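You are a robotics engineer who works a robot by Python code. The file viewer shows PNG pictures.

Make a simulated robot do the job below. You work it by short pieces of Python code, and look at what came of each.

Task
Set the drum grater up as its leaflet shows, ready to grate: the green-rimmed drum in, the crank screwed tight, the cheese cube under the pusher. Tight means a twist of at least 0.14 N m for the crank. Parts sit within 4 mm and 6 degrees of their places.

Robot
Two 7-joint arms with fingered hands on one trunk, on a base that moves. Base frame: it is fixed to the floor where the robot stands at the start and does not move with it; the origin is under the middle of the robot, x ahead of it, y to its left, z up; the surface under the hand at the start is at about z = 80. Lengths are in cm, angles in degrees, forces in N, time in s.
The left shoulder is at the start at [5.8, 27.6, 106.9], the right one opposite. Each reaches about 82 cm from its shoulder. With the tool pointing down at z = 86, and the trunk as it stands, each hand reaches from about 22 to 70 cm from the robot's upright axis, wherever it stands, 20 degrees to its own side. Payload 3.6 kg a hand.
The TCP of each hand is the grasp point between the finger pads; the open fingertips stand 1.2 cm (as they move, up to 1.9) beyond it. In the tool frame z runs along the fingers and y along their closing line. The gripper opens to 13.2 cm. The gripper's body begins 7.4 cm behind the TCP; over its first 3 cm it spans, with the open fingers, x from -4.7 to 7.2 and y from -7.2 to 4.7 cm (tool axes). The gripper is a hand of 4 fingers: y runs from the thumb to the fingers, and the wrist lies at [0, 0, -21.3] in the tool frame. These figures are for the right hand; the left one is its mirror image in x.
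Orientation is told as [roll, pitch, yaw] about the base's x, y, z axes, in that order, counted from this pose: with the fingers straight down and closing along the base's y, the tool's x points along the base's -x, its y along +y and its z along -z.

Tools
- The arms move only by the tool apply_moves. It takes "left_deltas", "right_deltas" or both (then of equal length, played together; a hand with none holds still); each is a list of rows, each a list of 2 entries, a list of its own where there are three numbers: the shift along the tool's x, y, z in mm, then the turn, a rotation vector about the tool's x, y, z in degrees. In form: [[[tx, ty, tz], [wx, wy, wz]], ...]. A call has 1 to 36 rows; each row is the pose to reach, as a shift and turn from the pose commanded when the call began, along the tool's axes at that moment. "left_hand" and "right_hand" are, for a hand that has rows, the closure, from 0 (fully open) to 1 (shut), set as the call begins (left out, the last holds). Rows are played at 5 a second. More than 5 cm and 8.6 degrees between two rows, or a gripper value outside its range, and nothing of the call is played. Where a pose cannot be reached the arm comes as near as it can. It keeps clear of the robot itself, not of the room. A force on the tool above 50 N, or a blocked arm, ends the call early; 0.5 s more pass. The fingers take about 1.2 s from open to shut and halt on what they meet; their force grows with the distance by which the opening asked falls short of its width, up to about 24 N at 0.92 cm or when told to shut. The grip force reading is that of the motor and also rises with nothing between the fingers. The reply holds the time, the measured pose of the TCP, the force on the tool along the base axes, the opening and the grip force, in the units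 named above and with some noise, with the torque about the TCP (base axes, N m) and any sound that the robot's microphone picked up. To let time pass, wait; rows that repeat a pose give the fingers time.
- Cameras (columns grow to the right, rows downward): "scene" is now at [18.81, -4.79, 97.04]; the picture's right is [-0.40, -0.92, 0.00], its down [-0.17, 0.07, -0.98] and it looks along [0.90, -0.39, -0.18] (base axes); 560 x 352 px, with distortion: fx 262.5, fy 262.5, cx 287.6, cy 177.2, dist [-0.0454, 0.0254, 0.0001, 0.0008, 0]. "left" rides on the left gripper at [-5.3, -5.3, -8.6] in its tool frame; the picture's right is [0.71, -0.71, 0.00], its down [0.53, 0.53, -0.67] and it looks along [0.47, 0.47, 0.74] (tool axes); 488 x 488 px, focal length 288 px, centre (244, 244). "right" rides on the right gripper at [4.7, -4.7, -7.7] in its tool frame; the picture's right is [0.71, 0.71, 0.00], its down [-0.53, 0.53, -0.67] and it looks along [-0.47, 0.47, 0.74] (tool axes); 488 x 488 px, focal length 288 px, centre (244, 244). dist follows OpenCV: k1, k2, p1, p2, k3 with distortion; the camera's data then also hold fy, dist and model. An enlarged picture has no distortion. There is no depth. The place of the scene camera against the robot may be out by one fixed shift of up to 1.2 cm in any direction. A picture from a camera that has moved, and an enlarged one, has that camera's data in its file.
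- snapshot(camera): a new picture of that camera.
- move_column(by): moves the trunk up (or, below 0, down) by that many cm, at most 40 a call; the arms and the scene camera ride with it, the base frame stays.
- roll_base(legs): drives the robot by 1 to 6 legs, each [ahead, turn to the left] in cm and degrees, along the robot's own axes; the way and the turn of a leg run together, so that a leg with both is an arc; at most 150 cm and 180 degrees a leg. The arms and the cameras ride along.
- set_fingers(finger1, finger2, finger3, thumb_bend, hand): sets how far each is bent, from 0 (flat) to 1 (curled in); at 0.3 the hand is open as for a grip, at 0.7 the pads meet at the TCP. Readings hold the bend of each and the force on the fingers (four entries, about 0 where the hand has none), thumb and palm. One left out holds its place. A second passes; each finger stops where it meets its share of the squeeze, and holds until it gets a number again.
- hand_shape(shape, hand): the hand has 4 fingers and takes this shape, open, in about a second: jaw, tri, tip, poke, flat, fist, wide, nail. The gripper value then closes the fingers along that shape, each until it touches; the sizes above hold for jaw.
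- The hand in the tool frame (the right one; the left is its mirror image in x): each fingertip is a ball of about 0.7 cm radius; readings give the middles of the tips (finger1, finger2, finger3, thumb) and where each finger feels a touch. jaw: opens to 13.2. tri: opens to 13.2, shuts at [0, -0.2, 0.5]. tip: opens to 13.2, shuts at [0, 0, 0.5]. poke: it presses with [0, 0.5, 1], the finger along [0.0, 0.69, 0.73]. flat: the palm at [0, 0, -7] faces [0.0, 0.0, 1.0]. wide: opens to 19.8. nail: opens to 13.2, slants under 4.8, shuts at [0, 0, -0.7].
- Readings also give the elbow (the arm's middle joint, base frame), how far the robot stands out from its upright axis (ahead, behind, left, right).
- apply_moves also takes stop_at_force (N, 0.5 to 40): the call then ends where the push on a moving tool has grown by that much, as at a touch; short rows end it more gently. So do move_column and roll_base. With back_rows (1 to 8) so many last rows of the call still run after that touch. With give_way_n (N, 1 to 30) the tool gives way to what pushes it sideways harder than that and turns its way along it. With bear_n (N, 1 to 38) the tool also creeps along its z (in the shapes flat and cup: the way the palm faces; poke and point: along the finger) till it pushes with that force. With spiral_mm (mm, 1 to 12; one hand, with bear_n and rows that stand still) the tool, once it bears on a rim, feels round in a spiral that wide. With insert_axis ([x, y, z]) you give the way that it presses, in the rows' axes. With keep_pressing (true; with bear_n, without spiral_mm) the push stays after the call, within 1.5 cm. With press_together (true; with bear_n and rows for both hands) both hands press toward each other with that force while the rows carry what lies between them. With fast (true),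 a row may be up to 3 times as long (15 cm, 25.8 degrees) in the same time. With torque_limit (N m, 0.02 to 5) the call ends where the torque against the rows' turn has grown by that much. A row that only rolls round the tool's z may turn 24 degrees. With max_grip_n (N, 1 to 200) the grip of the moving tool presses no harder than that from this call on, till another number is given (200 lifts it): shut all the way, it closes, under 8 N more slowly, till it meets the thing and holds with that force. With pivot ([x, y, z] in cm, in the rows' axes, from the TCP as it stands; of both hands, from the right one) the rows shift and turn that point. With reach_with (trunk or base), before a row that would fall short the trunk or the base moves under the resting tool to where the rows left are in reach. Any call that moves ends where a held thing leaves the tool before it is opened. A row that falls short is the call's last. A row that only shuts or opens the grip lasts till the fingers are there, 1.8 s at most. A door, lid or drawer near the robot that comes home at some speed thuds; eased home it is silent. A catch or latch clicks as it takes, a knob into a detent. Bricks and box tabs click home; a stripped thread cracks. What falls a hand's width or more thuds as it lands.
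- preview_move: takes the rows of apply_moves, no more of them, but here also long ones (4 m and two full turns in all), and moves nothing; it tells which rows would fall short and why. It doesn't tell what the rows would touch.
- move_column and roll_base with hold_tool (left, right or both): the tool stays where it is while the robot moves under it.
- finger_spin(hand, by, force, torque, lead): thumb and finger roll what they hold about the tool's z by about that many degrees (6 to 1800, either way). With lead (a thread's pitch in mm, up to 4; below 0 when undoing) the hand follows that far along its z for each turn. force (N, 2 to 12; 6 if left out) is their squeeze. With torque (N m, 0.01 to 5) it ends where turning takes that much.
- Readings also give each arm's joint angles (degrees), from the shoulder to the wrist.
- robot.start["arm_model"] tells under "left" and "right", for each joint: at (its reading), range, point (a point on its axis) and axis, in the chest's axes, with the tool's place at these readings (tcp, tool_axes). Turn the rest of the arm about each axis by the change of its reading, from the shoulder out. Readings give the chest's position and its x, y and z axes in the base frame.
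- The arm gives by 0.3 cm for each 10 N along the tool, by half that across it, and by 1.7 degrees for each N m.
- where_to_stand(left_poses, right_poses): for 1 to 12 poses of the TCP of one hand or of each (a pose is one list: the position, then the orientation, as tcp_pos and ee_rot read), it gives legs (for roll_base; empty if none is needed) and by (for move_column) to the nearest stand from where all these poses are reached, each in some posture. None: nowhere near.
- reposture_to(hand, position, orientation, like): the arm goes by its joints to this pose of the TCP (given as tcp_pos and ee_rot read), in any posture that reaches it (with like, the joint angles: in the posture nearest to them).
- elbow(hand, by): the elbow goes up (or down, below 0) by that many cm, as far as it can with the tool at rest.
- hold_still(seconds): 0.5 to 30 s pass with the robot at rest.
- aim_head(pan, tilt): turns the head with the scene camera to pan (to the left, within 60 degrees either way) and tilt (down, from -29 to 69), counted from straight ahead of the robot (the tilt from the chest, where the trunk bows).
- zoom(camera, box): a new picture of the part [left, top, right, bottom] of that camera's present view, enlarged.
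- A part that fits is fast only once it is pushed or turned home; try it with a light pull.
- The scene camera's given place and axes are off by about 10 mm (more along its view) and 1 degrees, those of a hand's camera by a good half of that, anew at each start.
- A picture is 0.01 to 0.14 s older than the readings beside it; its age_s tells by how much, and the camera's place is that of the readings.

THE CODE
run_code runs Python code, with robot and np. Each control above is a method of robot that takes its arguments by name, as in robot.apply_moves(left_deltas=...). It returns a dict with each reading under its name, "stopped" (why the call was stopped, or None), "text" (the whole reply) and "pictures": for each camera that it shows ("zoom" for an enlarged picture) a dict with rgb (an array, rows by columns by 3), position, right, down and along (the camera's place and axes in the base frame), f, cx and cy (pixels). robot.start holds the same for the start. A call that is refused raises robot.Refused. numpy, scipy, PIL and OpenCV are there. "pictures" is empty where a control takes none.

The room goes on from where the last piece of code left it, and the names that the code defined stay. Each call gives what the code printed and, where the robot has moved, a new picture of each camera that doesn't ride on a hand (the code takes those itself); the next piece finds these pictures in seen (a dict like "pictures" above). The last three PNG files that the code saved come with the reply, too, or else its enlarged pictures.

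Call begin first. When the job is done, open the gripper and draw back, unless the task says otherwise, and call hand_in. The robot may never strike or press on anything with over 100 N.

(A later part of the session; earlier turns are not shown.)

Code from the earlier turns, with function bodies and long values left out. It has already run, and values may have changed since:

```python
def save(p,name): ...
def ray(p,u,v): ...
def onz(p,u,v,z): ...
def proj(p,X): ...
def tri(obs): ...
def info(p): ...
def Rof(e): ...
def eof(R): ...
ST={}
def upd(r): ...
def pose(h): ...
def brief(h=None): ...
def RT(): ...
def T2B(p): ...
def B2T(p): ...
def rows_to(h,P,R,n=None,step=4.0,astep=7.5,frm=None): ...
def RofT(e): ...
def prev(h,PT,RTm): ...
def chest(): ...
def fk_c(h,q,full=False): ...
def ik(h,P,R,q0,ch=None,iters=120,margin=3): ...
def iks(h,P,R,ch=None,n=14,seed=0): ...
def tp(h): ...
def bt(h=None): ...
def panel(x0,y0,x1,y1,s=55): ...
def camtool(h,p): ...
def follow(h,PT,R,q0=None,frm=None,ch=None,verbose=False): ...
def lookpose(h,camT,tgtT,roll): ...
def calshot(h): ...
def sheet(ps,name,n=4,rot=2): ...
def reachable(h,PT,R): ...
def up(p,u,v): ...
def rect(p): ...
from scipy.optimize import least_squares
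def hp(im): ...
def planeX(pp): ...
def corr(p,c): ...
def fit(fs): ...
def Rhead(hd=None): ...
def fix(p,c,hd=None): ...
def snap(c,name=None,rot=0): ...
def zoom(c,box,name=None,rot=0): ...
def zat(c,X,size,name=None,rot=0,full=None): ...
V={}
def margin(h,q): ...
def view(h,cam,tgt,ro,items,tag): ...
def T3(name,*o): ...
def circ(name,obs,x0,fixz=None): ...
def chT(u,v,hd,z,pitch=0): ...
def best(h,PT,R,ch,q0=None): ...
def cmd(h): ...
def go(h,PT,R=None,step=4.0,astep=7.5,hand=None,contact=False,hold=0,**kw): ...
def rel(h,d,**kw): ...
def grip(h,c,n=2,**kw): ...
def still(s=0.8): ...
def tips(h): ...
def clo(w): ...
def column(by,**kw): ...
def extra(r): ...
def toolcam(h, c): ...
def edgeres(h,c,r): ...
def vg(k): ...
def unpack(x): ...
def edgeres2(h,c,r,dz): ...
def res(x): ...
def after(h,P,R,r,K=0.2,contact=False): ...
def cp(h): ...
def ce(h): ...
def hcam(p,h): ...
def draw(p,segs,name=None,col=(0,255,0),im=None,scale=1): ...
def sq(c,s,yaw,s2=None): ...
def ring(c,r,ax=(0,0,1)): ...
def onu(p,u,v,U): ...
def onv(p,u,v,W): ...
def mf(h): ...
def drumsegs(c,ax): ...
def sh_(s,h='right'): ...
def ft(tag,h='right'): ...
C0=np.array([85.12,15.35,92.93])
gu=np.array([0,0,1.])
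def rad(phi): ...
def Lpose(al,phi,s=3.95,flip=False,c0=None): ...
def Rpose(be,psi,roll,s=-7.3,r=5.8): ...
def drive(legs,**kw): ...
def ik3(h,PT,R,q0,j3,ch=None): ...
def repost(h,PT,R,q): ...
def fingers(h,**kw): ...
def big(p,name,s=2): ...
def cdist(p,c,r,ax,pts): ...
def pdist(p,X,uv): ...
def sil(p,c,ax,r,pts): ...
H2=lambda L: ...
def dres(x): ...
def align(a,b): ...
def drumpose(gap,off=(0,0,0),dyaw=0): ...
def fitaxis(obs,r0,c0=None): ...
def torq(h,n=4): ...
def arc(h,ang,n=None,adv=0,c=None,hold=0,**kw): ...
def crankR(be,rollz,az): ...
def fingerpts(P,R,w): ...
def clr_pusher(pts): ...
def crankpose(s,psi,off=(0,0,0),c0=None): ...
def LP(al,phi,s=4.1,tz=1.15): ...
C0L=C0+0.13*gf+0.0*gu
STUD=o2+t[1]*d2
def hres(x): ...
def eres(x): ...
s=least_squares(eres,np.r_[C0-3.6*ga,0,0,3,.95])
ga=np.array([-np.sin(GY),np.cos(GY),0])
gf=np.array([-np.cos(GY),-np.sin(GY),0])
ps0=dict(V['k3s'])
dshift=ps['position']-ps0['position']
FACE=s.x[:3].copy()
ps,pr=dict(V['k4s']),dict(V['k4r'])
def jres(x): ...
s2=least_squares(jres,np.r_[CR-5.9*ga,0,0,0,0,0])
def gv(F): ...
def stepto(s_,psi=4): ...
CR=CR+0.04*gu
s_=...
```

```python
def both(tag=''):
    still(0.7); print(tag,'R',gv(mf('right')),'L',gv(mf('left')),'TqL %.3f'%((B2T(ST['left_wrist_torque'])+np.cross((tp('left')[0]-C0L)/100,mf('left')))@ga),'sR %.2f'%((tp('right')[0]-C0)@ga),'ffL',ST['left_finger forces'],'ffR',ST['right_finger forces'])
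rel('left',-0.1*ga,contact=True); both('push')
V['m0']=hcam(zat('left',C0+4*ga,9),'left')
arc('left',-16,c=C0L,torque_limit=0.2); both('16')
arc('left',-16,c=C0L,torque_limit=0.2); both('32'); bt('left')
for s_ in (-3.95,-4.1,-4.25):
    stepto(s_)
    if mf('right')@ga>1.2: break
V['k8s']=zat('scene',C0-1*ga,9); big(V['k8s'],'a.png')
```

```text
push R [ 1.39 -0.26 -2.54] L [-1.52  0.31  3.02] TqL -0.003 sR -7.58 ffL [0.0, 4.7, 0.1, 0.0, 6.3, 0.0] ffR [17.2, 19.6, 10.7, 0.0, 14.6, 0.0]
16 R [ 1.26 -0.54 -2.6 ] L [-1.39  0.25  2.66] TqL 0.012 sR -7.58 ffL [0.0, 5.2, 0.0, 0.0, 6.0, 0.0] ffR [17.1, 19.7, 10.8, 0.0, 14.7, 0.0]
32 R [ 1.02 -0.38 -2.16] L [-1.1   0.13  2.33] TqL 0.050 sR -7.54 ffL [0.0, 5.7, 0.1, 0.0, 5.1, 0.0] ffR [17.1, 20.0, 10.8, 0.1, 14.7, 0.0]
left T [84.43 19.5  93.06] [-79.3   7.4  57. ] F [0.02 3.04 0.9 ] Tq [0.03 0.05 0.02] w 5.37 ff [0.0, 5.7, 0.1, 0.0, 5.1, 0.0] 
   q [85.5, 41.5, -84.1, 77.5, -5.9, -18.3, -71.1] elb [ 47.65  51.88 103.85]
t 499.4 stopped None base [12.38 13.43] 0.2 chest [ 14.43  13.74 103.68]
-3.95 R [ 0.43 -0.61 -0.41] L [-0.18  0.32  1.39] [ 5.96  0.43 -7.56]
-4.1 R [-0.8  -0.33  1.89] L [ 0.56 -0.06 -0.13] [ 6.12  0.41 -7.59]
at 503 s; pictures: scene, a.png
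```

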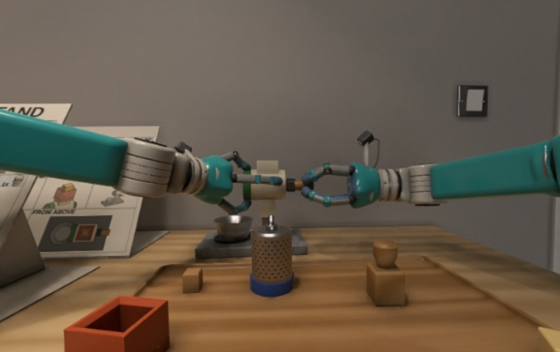

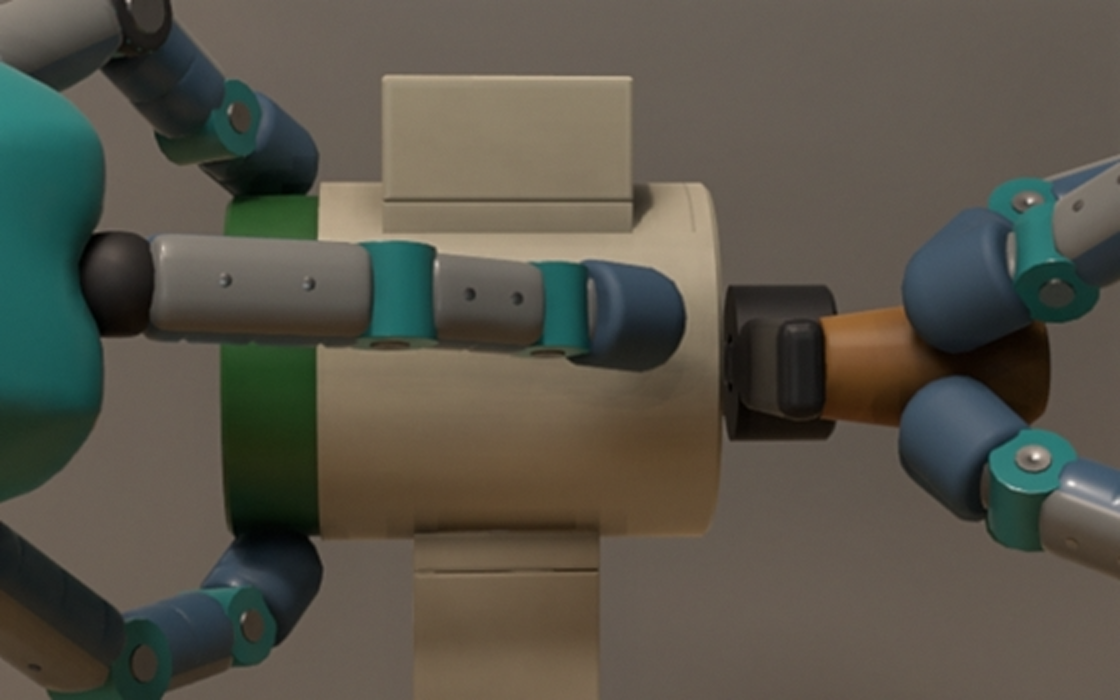

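```python
SK=-4.0; stepto(SK); TOT=32; PHI=13
def tqL(): return float((B2T(ST['left_wrist_torque'])+np.cross((tp('left')[0]-C0L)/100,mf('left')))@ga)
def stroke(lo=8,hi=45,w=5.15,lim=0.13):
    global PHI,TOT,SK
    grip('left',clo(7.2),n=2)
    arc('left',hi-PHI,c=C0L); PHI=hi
    go('left',*LP(54,hi,tz=0.5))
    grip('left',clo(w),n=3)
    r=arc('left',lo-hi,c=C0L,torque_limit=lim,hold=3)
    z=B2T(pose('left')[1][:,2]); PHI=float(np.degrees(np.arctan2(-z@gu,-z@gf))); TOT+=hi-PHI
    still(0.6); FR=gv(mf('right')); t=tqL()
    print('tot %.0f phi %.0f'%(TOT,PHI),'R',FR,'L',gv(mf('left')),'Tq %.3f'%t,'s %.2f'%SK,'ff',ST['left_finger forces'][1],ST['left_finger forces'][4],ST['left_finger forces'][2])
    if FR[2]>0.7:
        SK+=min((FR[2]-0.2)/15,0.06); go('right',*crankpose(SK,4,c0=CR),contact=True)
    return r['stopped'] or t>0.1 or np.abs(FR).max()>4
for i in range(6):
    if stroke(): break
V['k9s']=zat('scene',C0-1*ga,9); big(V['k9s'],'a.png')
```

```text
-4.0 R [ 0.09 -0.38  0.59] L [-0.04 -0.19  0.48] [ 6.02  0.41 -7.57]
tot 69 phi 8 R [ 0.1  -0.57  0.82] L [ 0.33 -0.01  0.  ] Tq -0.005 s -4.00 ff 7.3 6.8 0.0
tot 106 phi 8 R [-0.04 -0.27  0.61] L [ 0.15 -0.35 -0.61] Tq 0.033 s -3.96 ff 8.3 7.4 0.0
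tot 143 phi 8 R [0.02 0.17 1.38] L [ 0.15  0.73 -0.52] Tq 0.055 s -3.96 ff 8.5 9.3 0.1
tot 180 phi 8 R [-0.47 -0.25  0.31] L [-0.28  0.53  0.01] Tq 0.047 s -3.90 ff 6.8 7.6 0.1
tot 216 phi 8 R [0.09 0.26 0.5 ] L [-0.24  0.72  0.68] Tq 0.065 s -3.90 ff 9.3 10.2 0.0
tot 253 phi 8 R [0.2  0.13 0.82] L [0.01 1.47 0.  ] Tq 0.058 s -3.90 ff 6.5 8.0 0.0
at 569 s; pictures: scene, a.png
```

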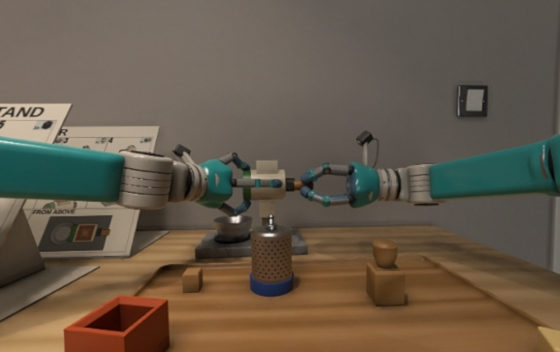

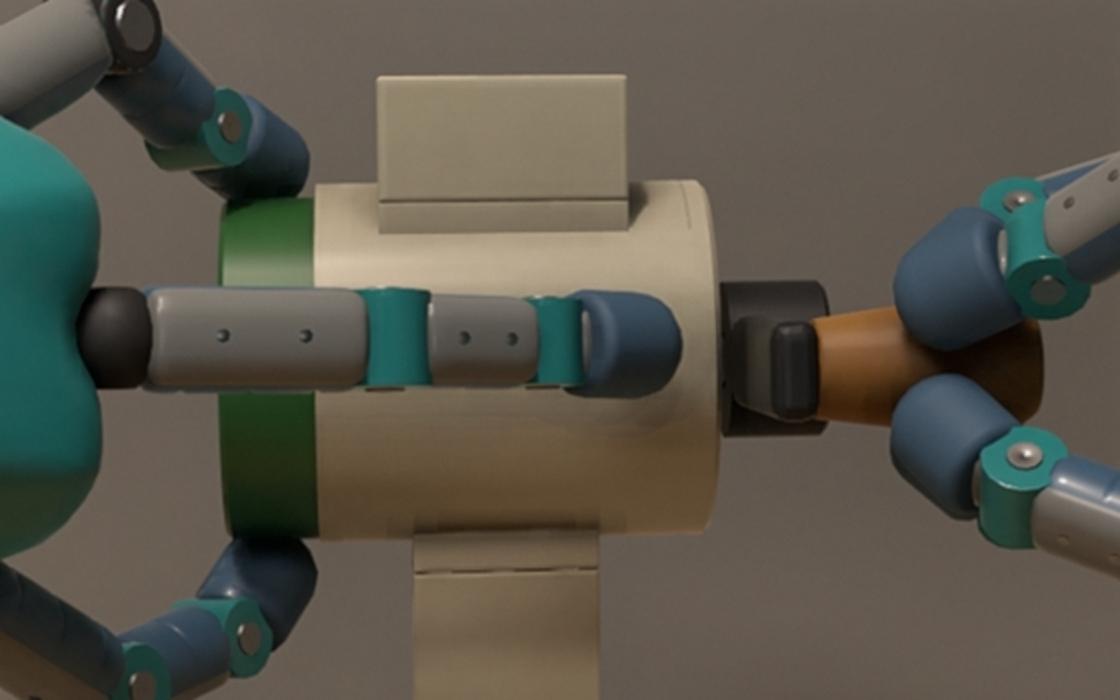

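```python
for i in range(9):
    if stroke(): break
V['k10s']=zat('scene',C0-1*ga,9); big(V['k10s'],'a.png'); V['k10r']=hcam(zat('right',C0-4.5*ga,8),'right'); big(V['k10r'],'b.png')
```

```text
tot 290 phi 8 R [-0.21 -0.11  0.61] L [-0.1   1.12  0.56] Tq 0.009 s -3.86 ff 6.7 8.0 0.0
tot 328 phi 8 R [ 0.35 -0.16 -0.08] L [-0.15  0.29  0.84] Tq 0.017 s -3.86 ff 8.5 7.8 0.0
tot 365 phi 8 R [ 0.08 -0.05  0.7 ] L [-0.21 -0.12 -0.5 ] Tq 0.003 s -3.86 ff 8.2 7.7 0.0
tot 402 phi 8 R [ 0.27 -0.33  0.35] L [-0.36 -0.12  0.68] Tq 0.031 s -3.86 ff 8.0 7.2 0.0
tot 438 phi 8 R [ 0.4  -0.31  0.53] L [-0.41  0.72  2.19] Tq 0.059 s -3.86 ff 7.0 7.4 0.0
tot 475 phi 8 R [ 0.16 -0.76  1.03] L [-0.25  1.3   2.09] Tq 0.034 s -3.86 ff 6.4 8.1 0.0
tot 512 phi 8 R [-0.21 -1.09  1.4 ] L [0.66 1.34 0.23] Tq 0.036 s -3.80 ff 6.3 7.8 0.0
tot 549 phi 9 R [-0.54 -0.49  1.1 ] L [ 0.86  0.34 -1.13] Tq 0.027 s -3.74 ff 6.2 5.7 0.0
tot 586 phi 8 R [-0.54 -0.69  1.1 ] L [ 0.47 -0.2  -0.52] Tq 0.010 s -3.68 ff 8.8 7.8 0.0
at 666 s; pictures: scene, a.png, b.png
```

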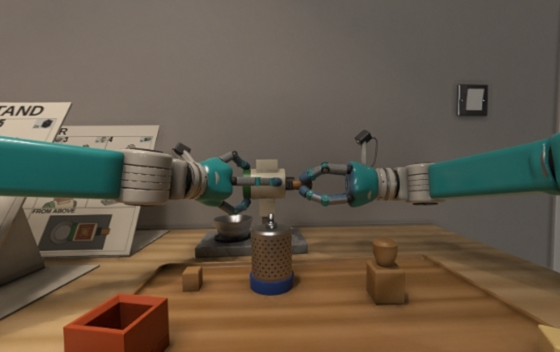

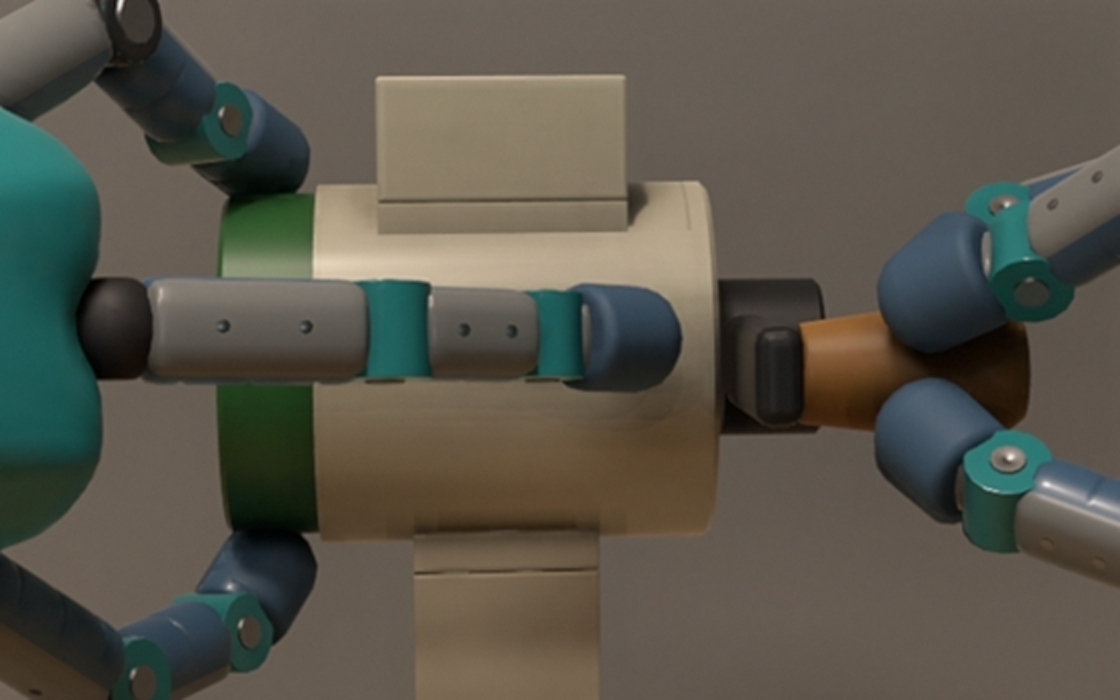

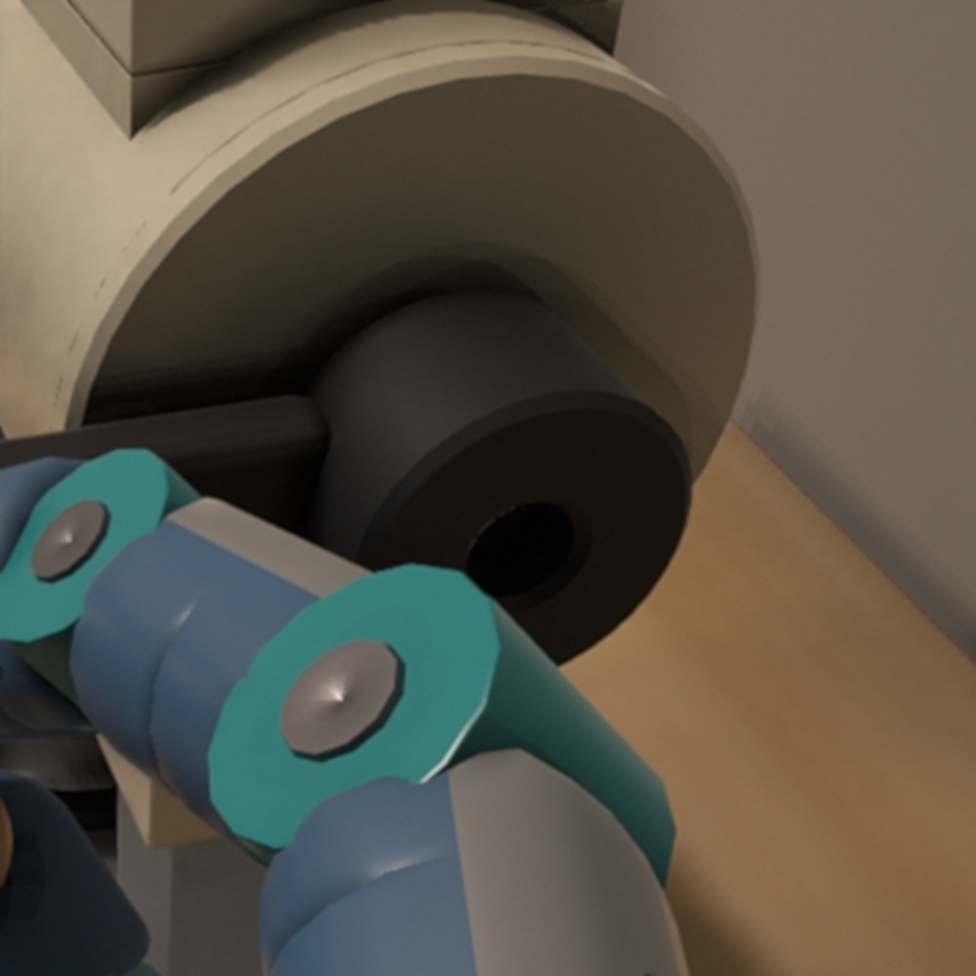

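```python
for i in range(9):
    if stroke(): break
V['k11s']=zat('scene',C0-1*ga,9); big(V['k11s'],'a.png'); V['k11r']=hcam(zat('right',C0-4.5*ga,8),'right'); big(V['k11r'],'b.png')
```

```text
tot 622 phi 8 R [ 0.01 -0.79 -0.08] L [0.08 0.22 0.06] Tq 0.049 s -3.62 ff 8.3 7.8 0.0
tot 659 phi 8 R [-0.57 -0.76  0.58] L [ 0.7   0.11 -0.72] Tq 0.059 s -3.62 ff 8.1 7.5 0.0
tot 696 phi 8 R [-0.04 -0.83  0.57] L [0.28 0.1  0.01] Tq 0.021 s -3.62 ff 6.6 6.0 0.0
  >> stopped in row 8 (left hand): the torque grew by the amount asked; the commanded pose is now the measured one
STOPPED stopped in row 8 (left hand): the torque grew by the amount asked; the commanded pose is now the measured one
tot 729 phi 12 R [ 0.01 -0.65  0.73] L [-0.07 -0.02  0.03] Tq 0.000 s -3.62 ff 6.9 6.4 0.0
at 706 s; pictures: scene, a.png, b.png
```

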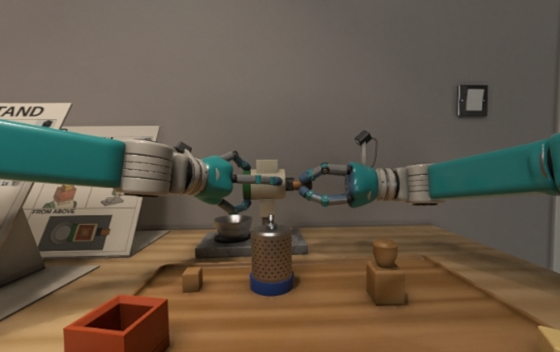

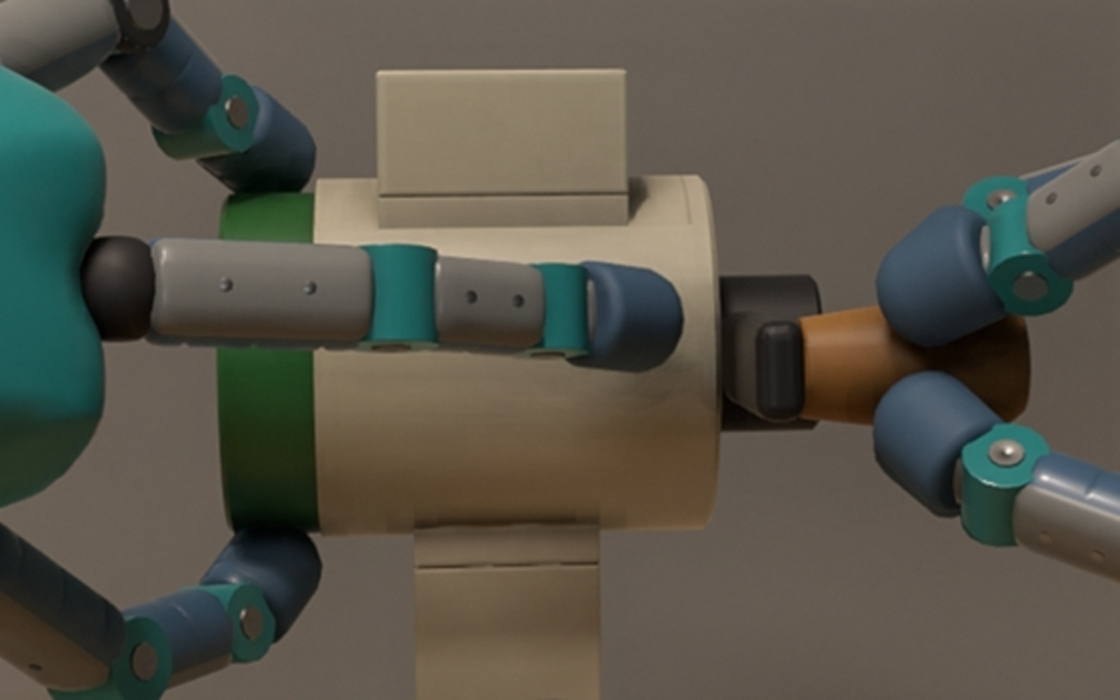

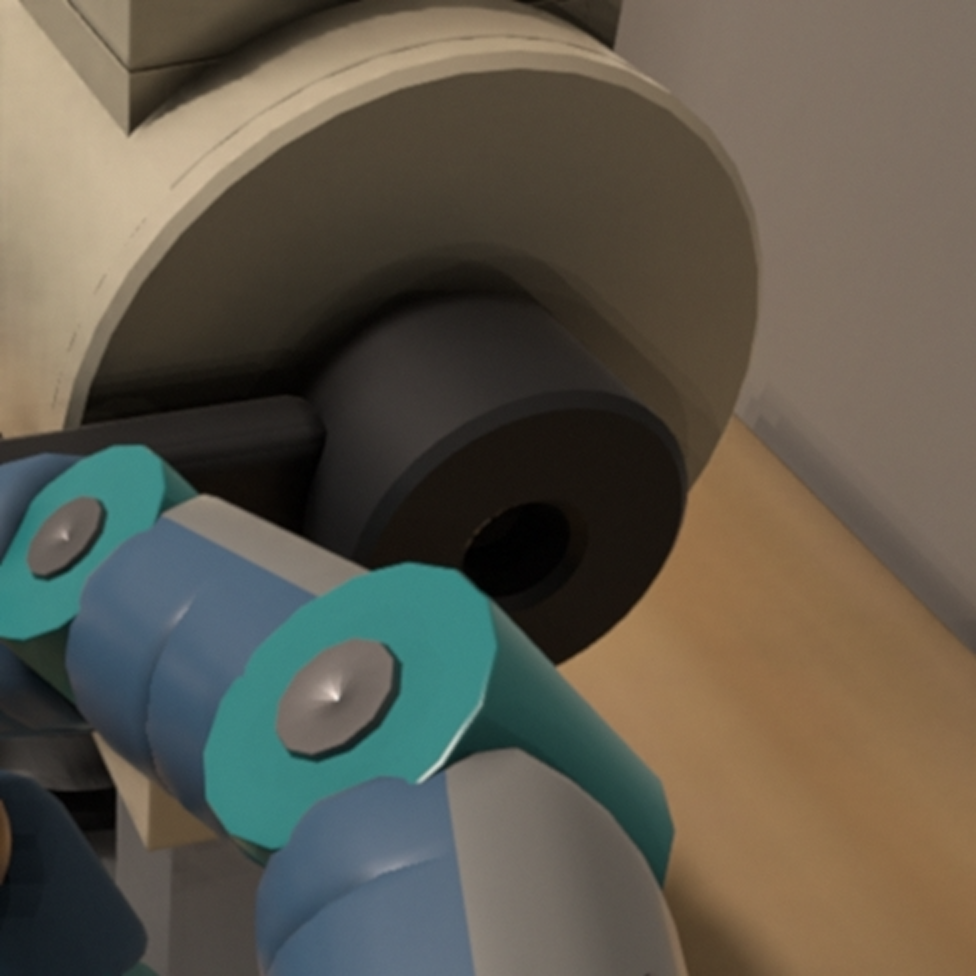

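```python
def twist(n=4):
    o=[]
    for i in range(n):
        upd(robot.hold_still(seconds=0.5)); row=[]
        for h,c in(('left',C0L),('right',CR)):
            row.append((B2T(ST[h+'_wrist_torque'])+np.cross((tp(h)[0]-c)/100,mf(h)))@ga)
        o.append(np.r_[row,gv(mf('left')),gv(mf('right'))])
    o=np.array(o); m=o.mean(0); print('twist L %.3f R %.3f'%(m[0],m[1]),'sd',o[:,:2].std(0).round(3),'FL',m[2:5],'FR',m[5:],'ffL',ST['left_finger forces'][1],ST['left_finger forces'][4]); return m
grip('left',clo(7.2),n=2); twist(4)
arc('left',40-PHI,c=C0L); PHI=40
go('left',LP(54,40,tz=0.5)[0]-0.08*gu,LP(54,40,tz=0.5)[1])
grip('left',clo(4.8),n=4); twist(4)
for i in range(8):
    arc('left',-2.5,c=C0L,n=2); PHI-=2.5; print(PHI,end=' '); m=twist(4)
    if max(abs(m[0]),abs(m[1]))>0.19: break
V['k12s']=zat('scene',C0-1*ga,9); big(V['k12s'],'a.png')
```

```text
twist L 0.003 R -0.011 sd [0.01 0.01] FL [ 0.08  0.18 -0.01] FR [ 0.29 -0.61 -0.06] ffL 0.0 0.0
twist L 0.018 R -0.018 sd [0.01 0.01] FL [-0.67  0.77  0.22] FR [ 0.26 -0.71  0.07] ffL 15.6 16.7
37.5 twist L 0.107 R -0.105 sd [0.02 0.04] FL [-0.95  1.88  0.32] FR [ 0.77 -1.14 -0.12] ffL 15.0 16.8
35.0 twist L 0.160 R -0.152 sd [0.01 0.02] FL [-0.98  2.23 -0.66] FR [ 0.29 -1.44  0.54] ffL 14.6 17.0
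32.5 twist L 0.163 R -0.175 sd [0.01 0.02] FL [-0.95  0.62  0.4 ] FR [ 0.6  -1.51 -0.18] ffL 15.0 15.9
30.0 twist L 0.193 R -0.195 sd [0.01 0.02] FL [-0.68  1.6  -0.44] FR [ 0.51 -1.56  0.43] ffL 14.4 16.5
at 728 s; pictures: scene, a.png
```

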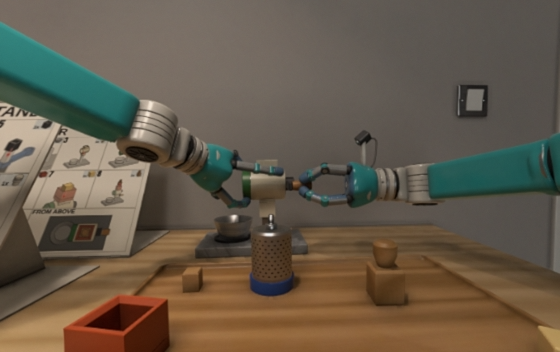

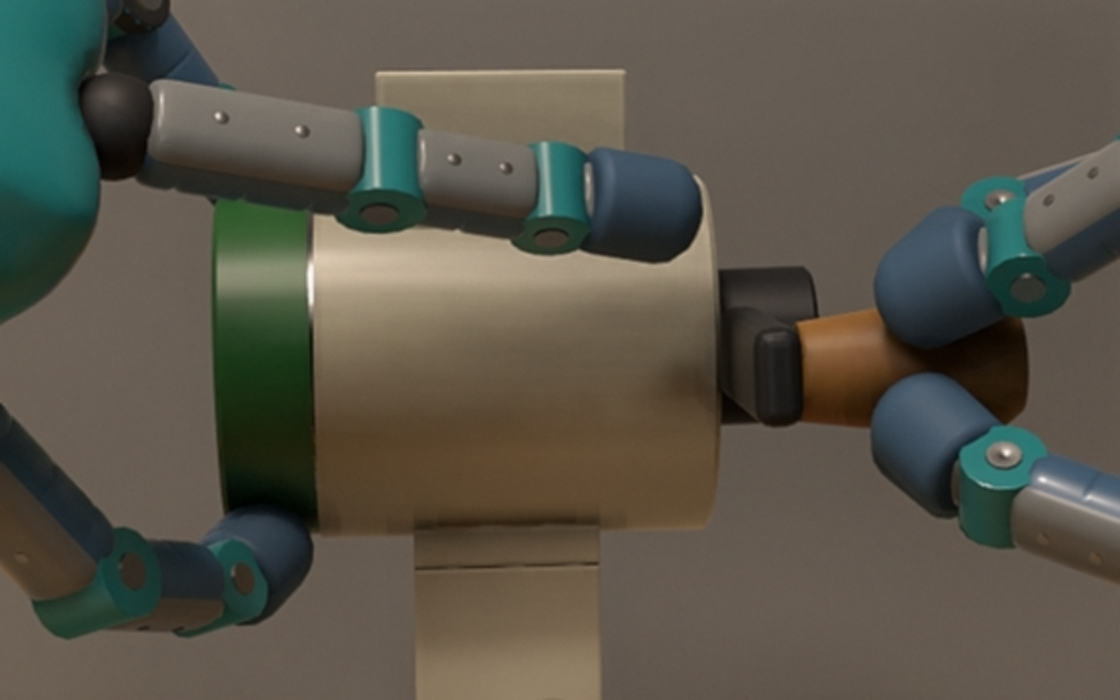

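```python
for i in range(4):
    arc('left',-2.0,c=C0L,n=2); PHI-=2.0; print(PHI,end=' '); m=twist(5)
    if (abs(m[0])+abs(m[1]))/2>0.22: break
V['k13s']=zat('scene',C0-1*ga,9); big(V['k13s'],'a.png'); V['k13r']=hcam(zat('right',C0-4.5*ga,8),'right'); big(V['k13r'],'b.png')
```

```text
28.0 twist L 0.207 R -0.193 sd [0.02 0.02] FL [-0.33  0.24 -0.13] FR [ 0.61 -2.04  0.18] ffL 15.3 15.6
26.0 twist L 0.221 R -0.246 sd [0.02 0.02] FL [-0.27  0.14 -0.24] FR [ 0.38 -2.34  0.49] ffL 16.1 16.2
at 735 s; pictures: scene, a.png, b.png
```

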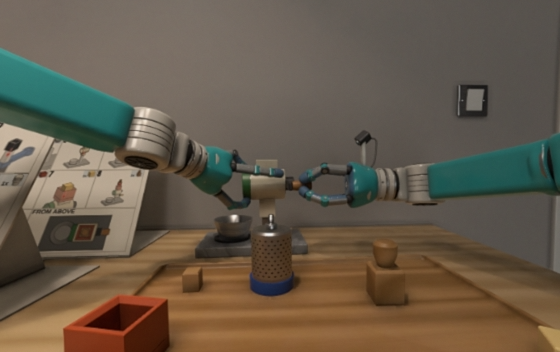

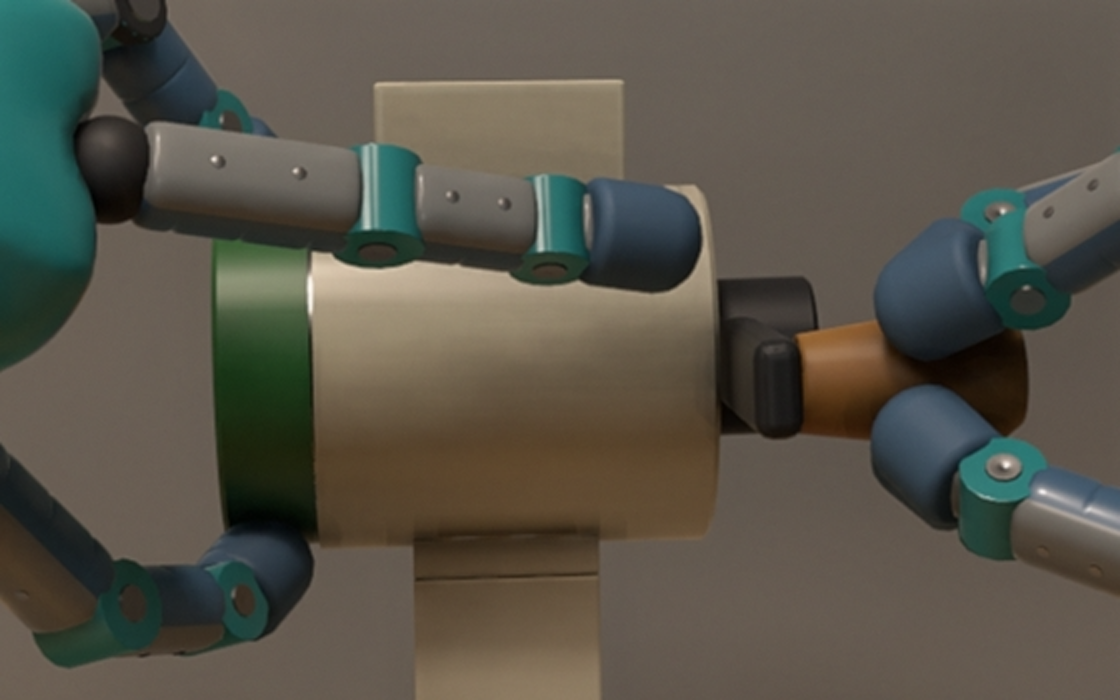

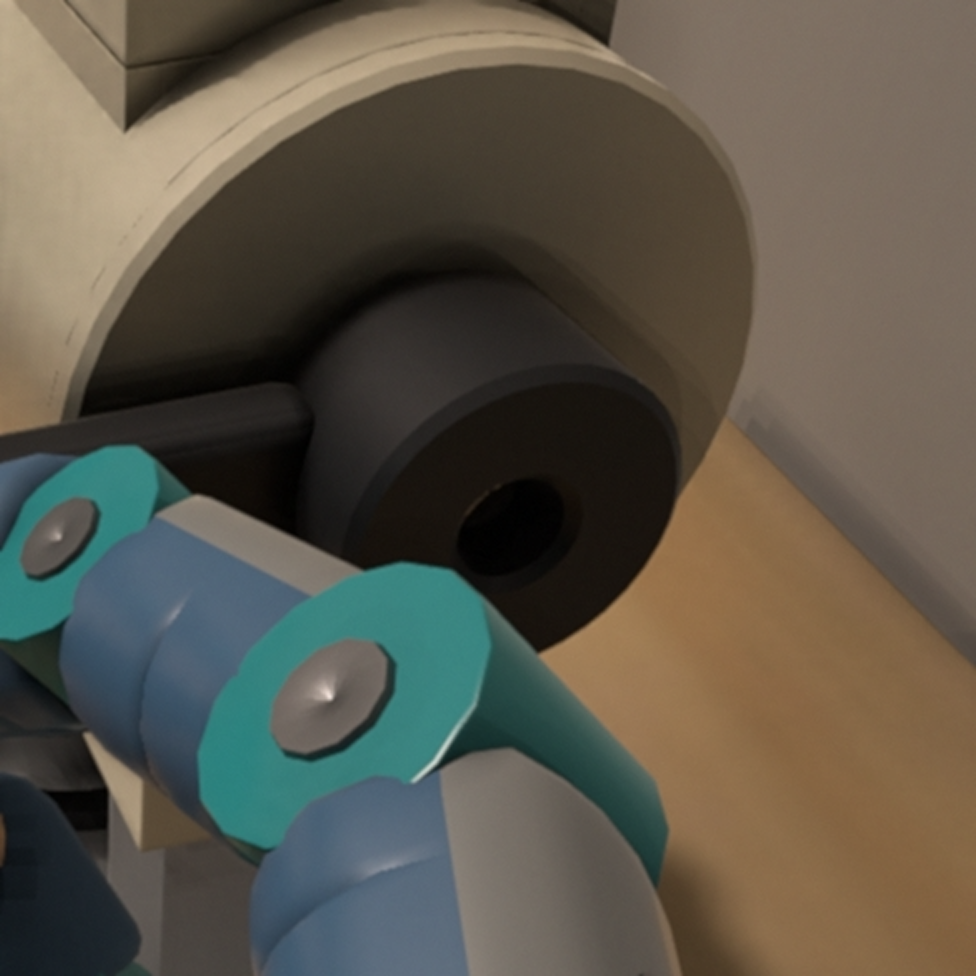

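```python
grip('right',clo(5.0),n=4); print(ST['right_finger forces'])
zR=B2T(cmd('right')[1][:,2]); go('right',cp('right')-4.5*ga,step=1.5,stop_at_force=3); go('right',cp('right')+[-6,-5,7],step=3); bt('right')
grip('left',clo(5.15),n=2)
arc('left',8-PHI,c=C0L); PHI=8; still(0.5); a=zat('scene',C0-1*ga-[0,0,2],13)
grip('left',clo(7.2),n=3); still(2.0); b=zat('scene',C0-1*ga-[0,0,2],13); sheet([a,b],'a.png',n=2,rot=0); bt('left')
```

```text
[0.0, 0.0, 0.1, 0.0, 0.0, 0.1]
right T [ 73.81  -1.53 100.38] [-90.4  39.8 172.1] F [0.49 0.14 0.  ] Tq [ 0.    0.01 -0.02] w 5.04 ff [0.0, 0.0, 0.1, 0.0, 0.1, 0.0] 
   q [76.0, 56.7, -69.1, 66.7, 2.7, 57.1, -136.3] elb [ 43.47 -32.61 102.99]
t 740.6 stopped None base [12.38 13.43] 0.2 chest [ 14.32  13.78 103.71]
left T [84.6  19.72 92.76] [-83.3   4.9  56.9] F [0.53 0.27 0.4 ] Tq [-0.01 -0.05 -0.02] w 7.15 ff [0.1, 0.0, 0.0, 0.0, 0.1, 0.1] 
   q [75.6, 39.1, -70.0, 77.3, -6.0, -18.5, -86.9] elb [46.9  52.41 98.79]
t 746.9 stopped None base [12.38 13.43] 0.2 chest [ 14.31  13.78 103.71]
at 747 s; pictures: scene, a.png
```

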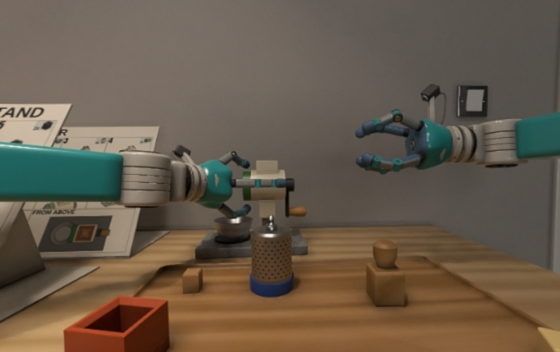

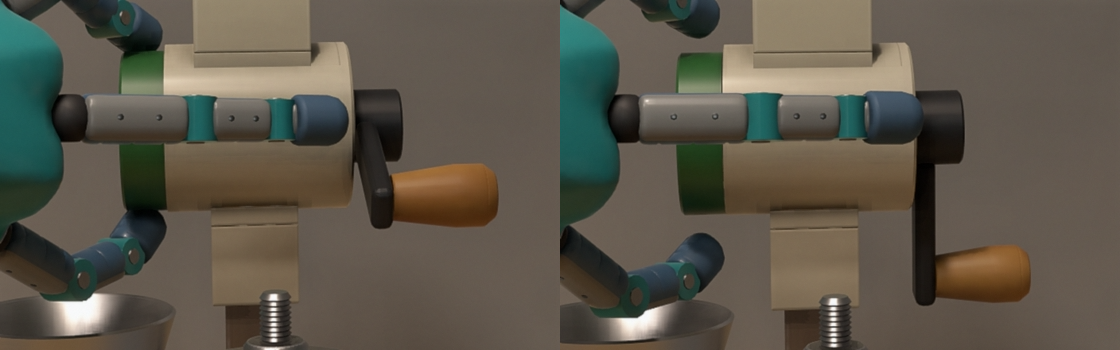

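```python
go('right',cp('right')+[2,0,-2],hand=0.0,hold=4); still(1.0)
V['n1r']=hcam(zat('right',C0-5*ga-[0,0,2],14),'right'); V['n1s']=zat('scene',C0-4*ga-[0,0,3],10); big(V['n1r'],'a.png'); big(V['n1s'],'b.png')
```

```text
at 749 s; pictures: scene, a.png, b.png
```

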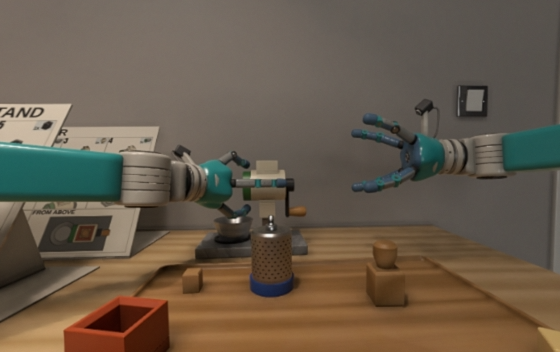

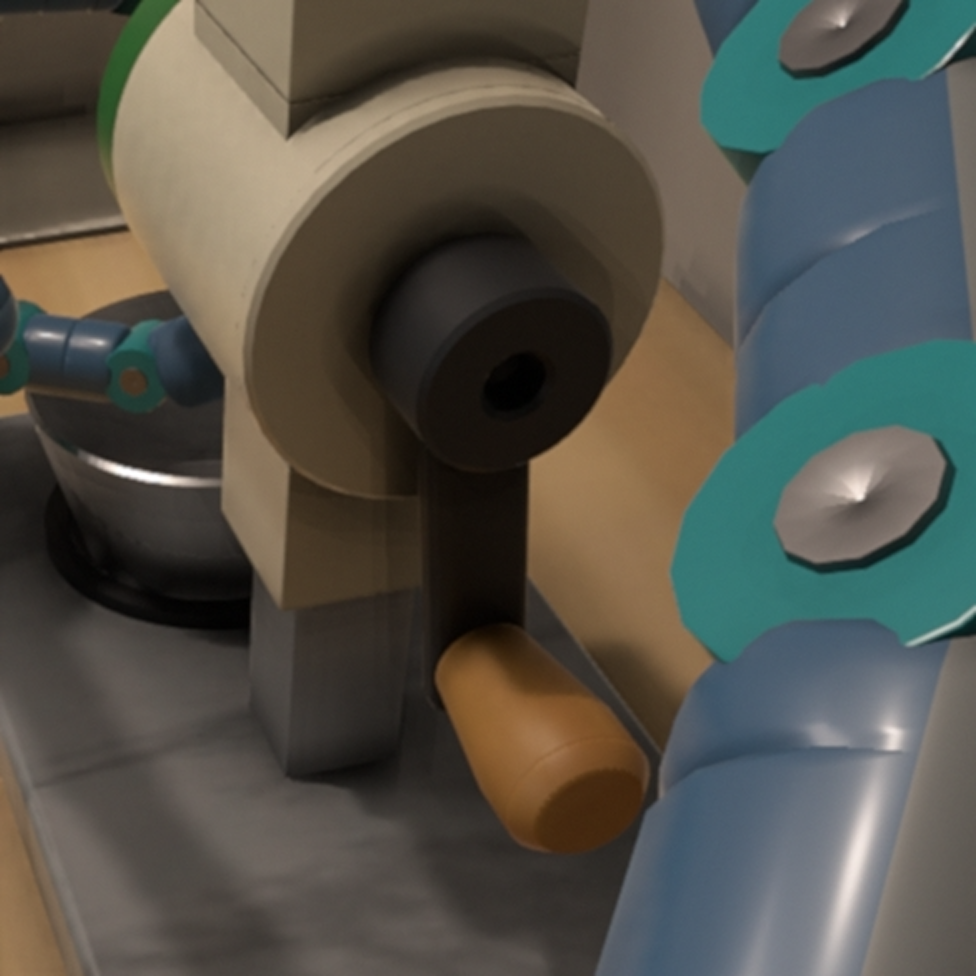

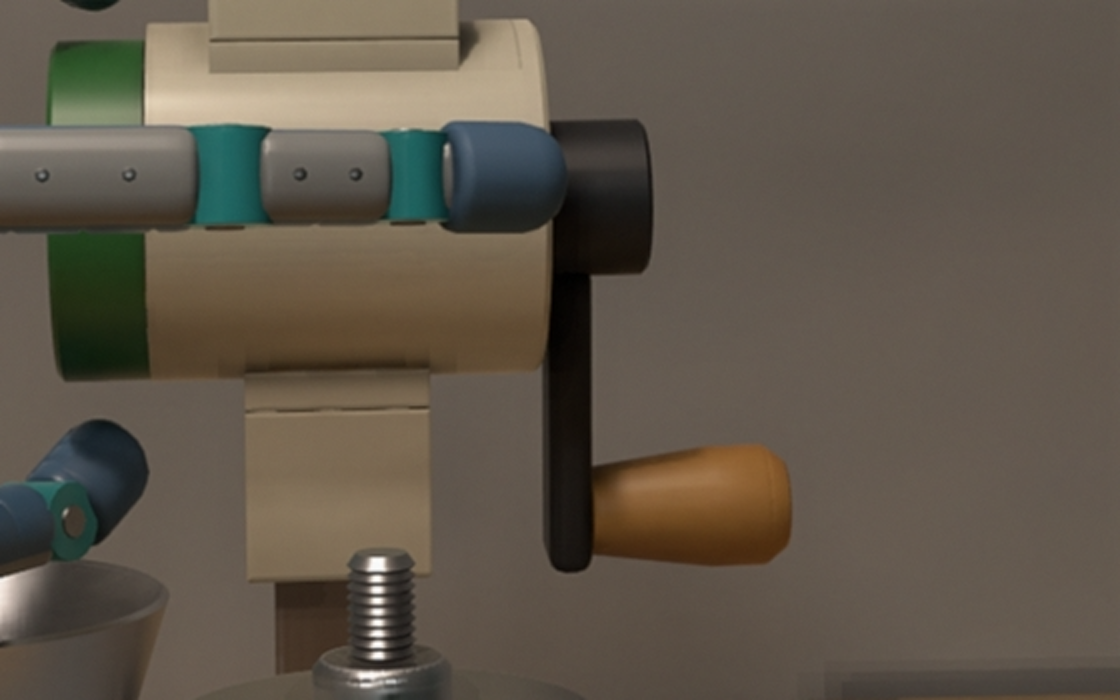

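```python
hh=tri([(V['n1r'],516/2,383/2),(V['n1s'],647/2,196/2)]); kk=tri([(V['n1r'],587/2,810/2),(V['n1s'],788/2,503/2)]); print(hh,kk); d=kk[0]-hh[0]; print(gv(d),'angle from plumb',np.degrees(np.arctan2(d@gf,-d@gu)))
print('post edge',onv(V['n1r'],287/2,770/2,14.2),onv(V['n1r'],294/2,612/2,14.2))
```

```text
(array([85.52,  9.8 , 92.72]), [0.01, 0.01]) (array([86.31,  7.2 , 87.  ]), [0.01, 0.01])
[-0.66 -5.72 -2.64] angle from plumb -6.619993681983402
post edge [84.24 14.2  81.99] [84.18 14.2  85.8 ]
at 749 s; pictures: none, as the robot has not moved
```

```python
go('left',*LP(54,14,tz=0.5)); grip('left',clo(5.3),n=3); arc('left',6.6,c=C0L,n=3); grip('left',clo(6.2),n=2); grip('left',clo(8.0),n=3); still(1.5)
V['n2r']=hcam(zat('right',C0-5*ga-[0,0,2],14),'right'); V['n2s']=zat('scene',C0-4*ga-[0,0,3],10); big(V['n2r'],'a.png'); big(V['n2s'],'b.png')
```

```text
at 757 s; pictures: scene, a.png, b.png
```

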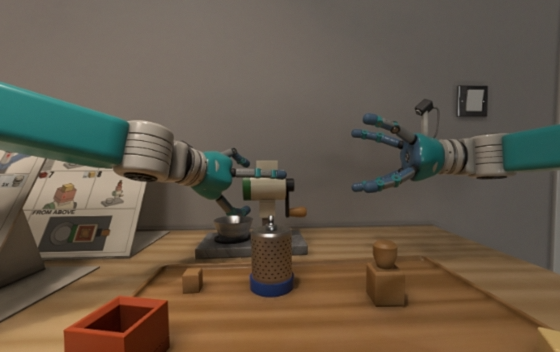

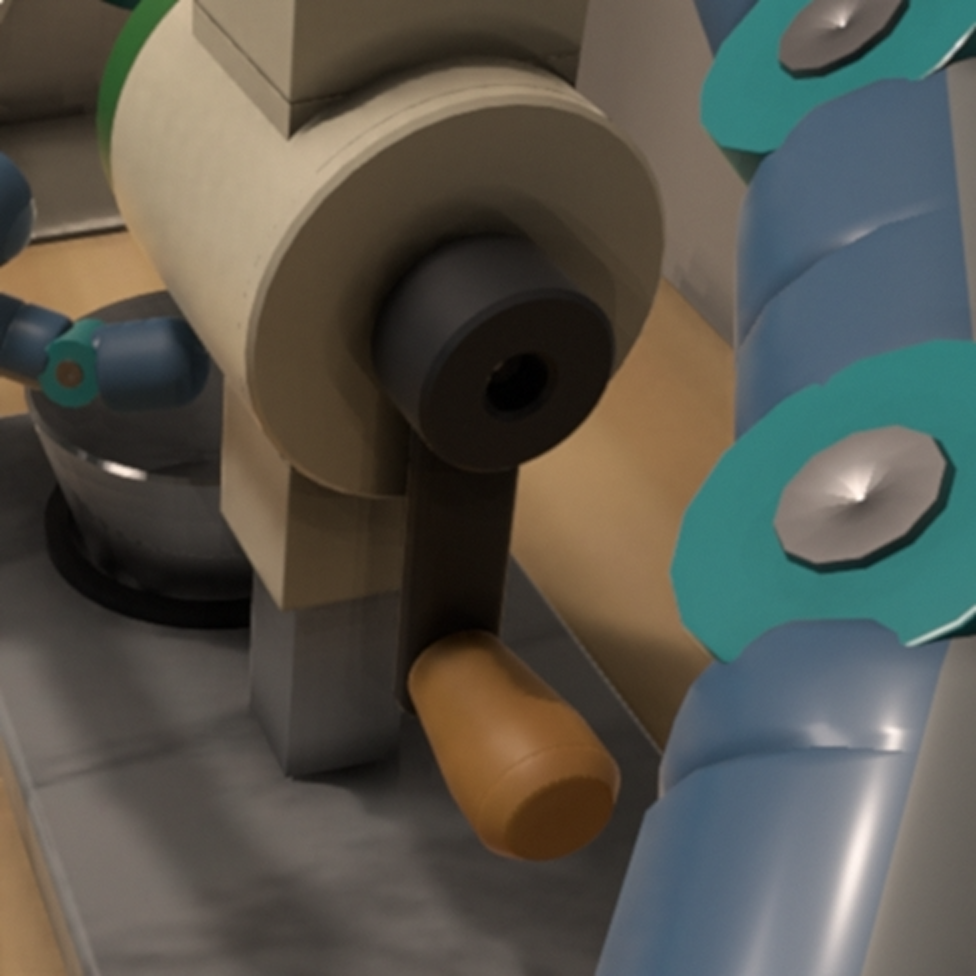

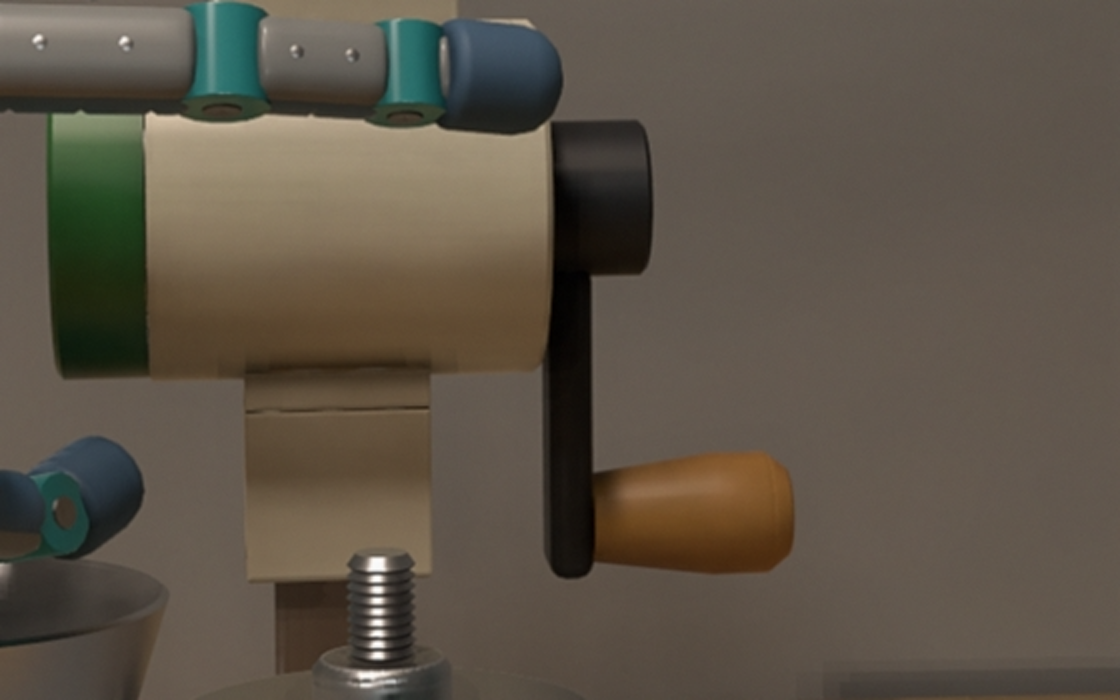

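```python
hh=tri([(V['n2r'],519/2,383/2),(V['n2s'],647/2,197/2)]); kk=tri([(V['n2r'],558/2,818/2),(V['n2s'],791/2,511/2)]); d=kk[0]-hh[0]; print('angle from plumb',np.degrees(np.arctan2(d@gf,-d@gu)))
zL=B2T(cmd('left')[1][:,2]); go('left',cp('left')-4*zL,step=1.5,stop_at_force=3); go('left',cp('left')-6*zL+[0,-2,2],step=2.5); rel('left',[0,0,8]); bt('left')
rel('right',[-8,-4,4]); column(20); bt()
```

```text
angle from plumb -1.9684615950017657
left T [ 76.68  23.04 106.03] [-73.2  11.9  58.4] F [ 0.4   0.09 -0.6 ] Tq [-0.04  0.    0.  ] w 7.96 ff [0.0, 0.0, 0.0, 0.0, 0.1, 0.0] 
   q [107.0, 60.9, -91.8, 101.3, 37.2, -23.9, -90.4] elb [ 42.76  58.16 115.97]
t 760.6 stopped None base [12.38 13.43] 0.2 chest [ 14.4   13.66 103.49]
left T [ 76.65  23.18 125.78] [-72.9  12.2  58.4] F [-0.4  -0.32 -0.1 ] Tq [ 0.02  0.05 -0.02] w 7.96 ff [0.1, 0.1, 0.0, 0.0, 0.0, 0.0] 
   q [106.1, 57.4, -97.9, 96.8, 34.3, -19.0, -84.8] elb [ 41.27  56.25 137.63]
right T [ 67.68  -5.64 122.26] [-90.5  39.7 172.2] F [ 0.   0.  -0.3] Tq [-0.01 -0.02  0.  ] w 13.07 ff [0.0, 0.1, 0.0, 0.1, 0.0, 0.1] 
   q [51.5, 54.8, -31.5, 78.6, -29.7, 60.3, -112.9] elb [ 37.98 -35.35 116.16]
t 764.6 stopped None base [12.38 13.43] 0.2 chest [ 12.68  13.77 123.53]
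at 765 s; pictures: scene
```

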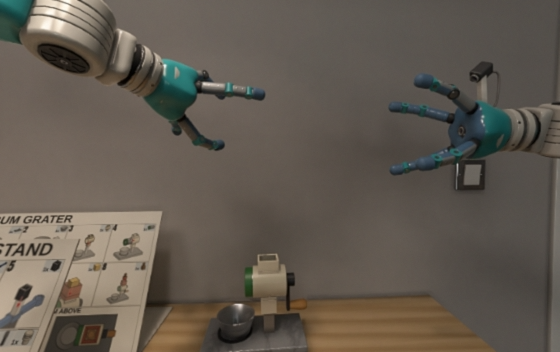

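```python
go('left',[62,38,126]); sh_('jaw','left')
repost('left',[42,47,121],RofT([0,0,-19]),[63,85,-25,125,-64,112,-45]); bt('left')
P=[56,6,108]; R=RofT([0,0,120])
print(follow('right',P,R)[:2])
if reachable('right',P,R): go('right',P,R,hand=clo(7.6),max_grip_n=200)
R=RofT([0,0,76.8]); print(follow('right',[52.3,26.68,84],R)[:2])
column(-5); upd(robot.aim_head(pan=10,tilt=30))
if reachable('right',[52.3,26.68,98],R):
    go('right',[52.3,26.68,100],R); go('right',[52.3,26.68,89.5]); still(0.5); bt('right')
    p=V['p1']=hcam(zat('right',[52.3,26.68,84.5],10),'right'); draw(p,[sq([52.3,26.68,85.05],5.03,-13.2)],'a.png',scale=2)
```

```text
left T [ 41.93  47.   121.04] [  0.    0.3 -18.7] F [-0.14  0.49  0.1 ] Tq [-0.01 -0.02 -0.05] w 13.15 ff [0.0, 0.1, 0.1, 0.1, 0.0, 0.0] 
   q [69.8, 89.1, -32.1, 128.6, -60.1, 108.2, -45.3] elb [ 27.96  70.   132.14]
t 770.9 stopped None base [12.38 13.43] 0.2 chest [ 12.64  13.68 123.74]
(array([107.62,  39.33, -96.28,  96.88, -69.2 ,  72.  ,  43.19]), np.float64(0.018567497239890998))
(array([  87.69,  -12.99, -105.88,   44.77,  -76.12,   61.63,   86.17]), np.float64(0.009807317570050754))
right T [52.23 26.84 89.56] [ 0.  -0.2 77. ] F [-0.08 -1.16  0.4 ] Tq [-0.    0.01  0.02] w 7.62 ff [0.0, 0.1, 0.1, 0.0, 0.0, 0.0] 
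   q [93.2, -2.9, -87.1, 60.7, -86.5, 75.8, 94.2] elb [ 44.98  -0.26 117.6 ]
t 780.3 stopped None base [12.38 13.43] 0.2 chest [ 12.92  13.72 118.65]
at 780 s; pictures: scene, a.png
```

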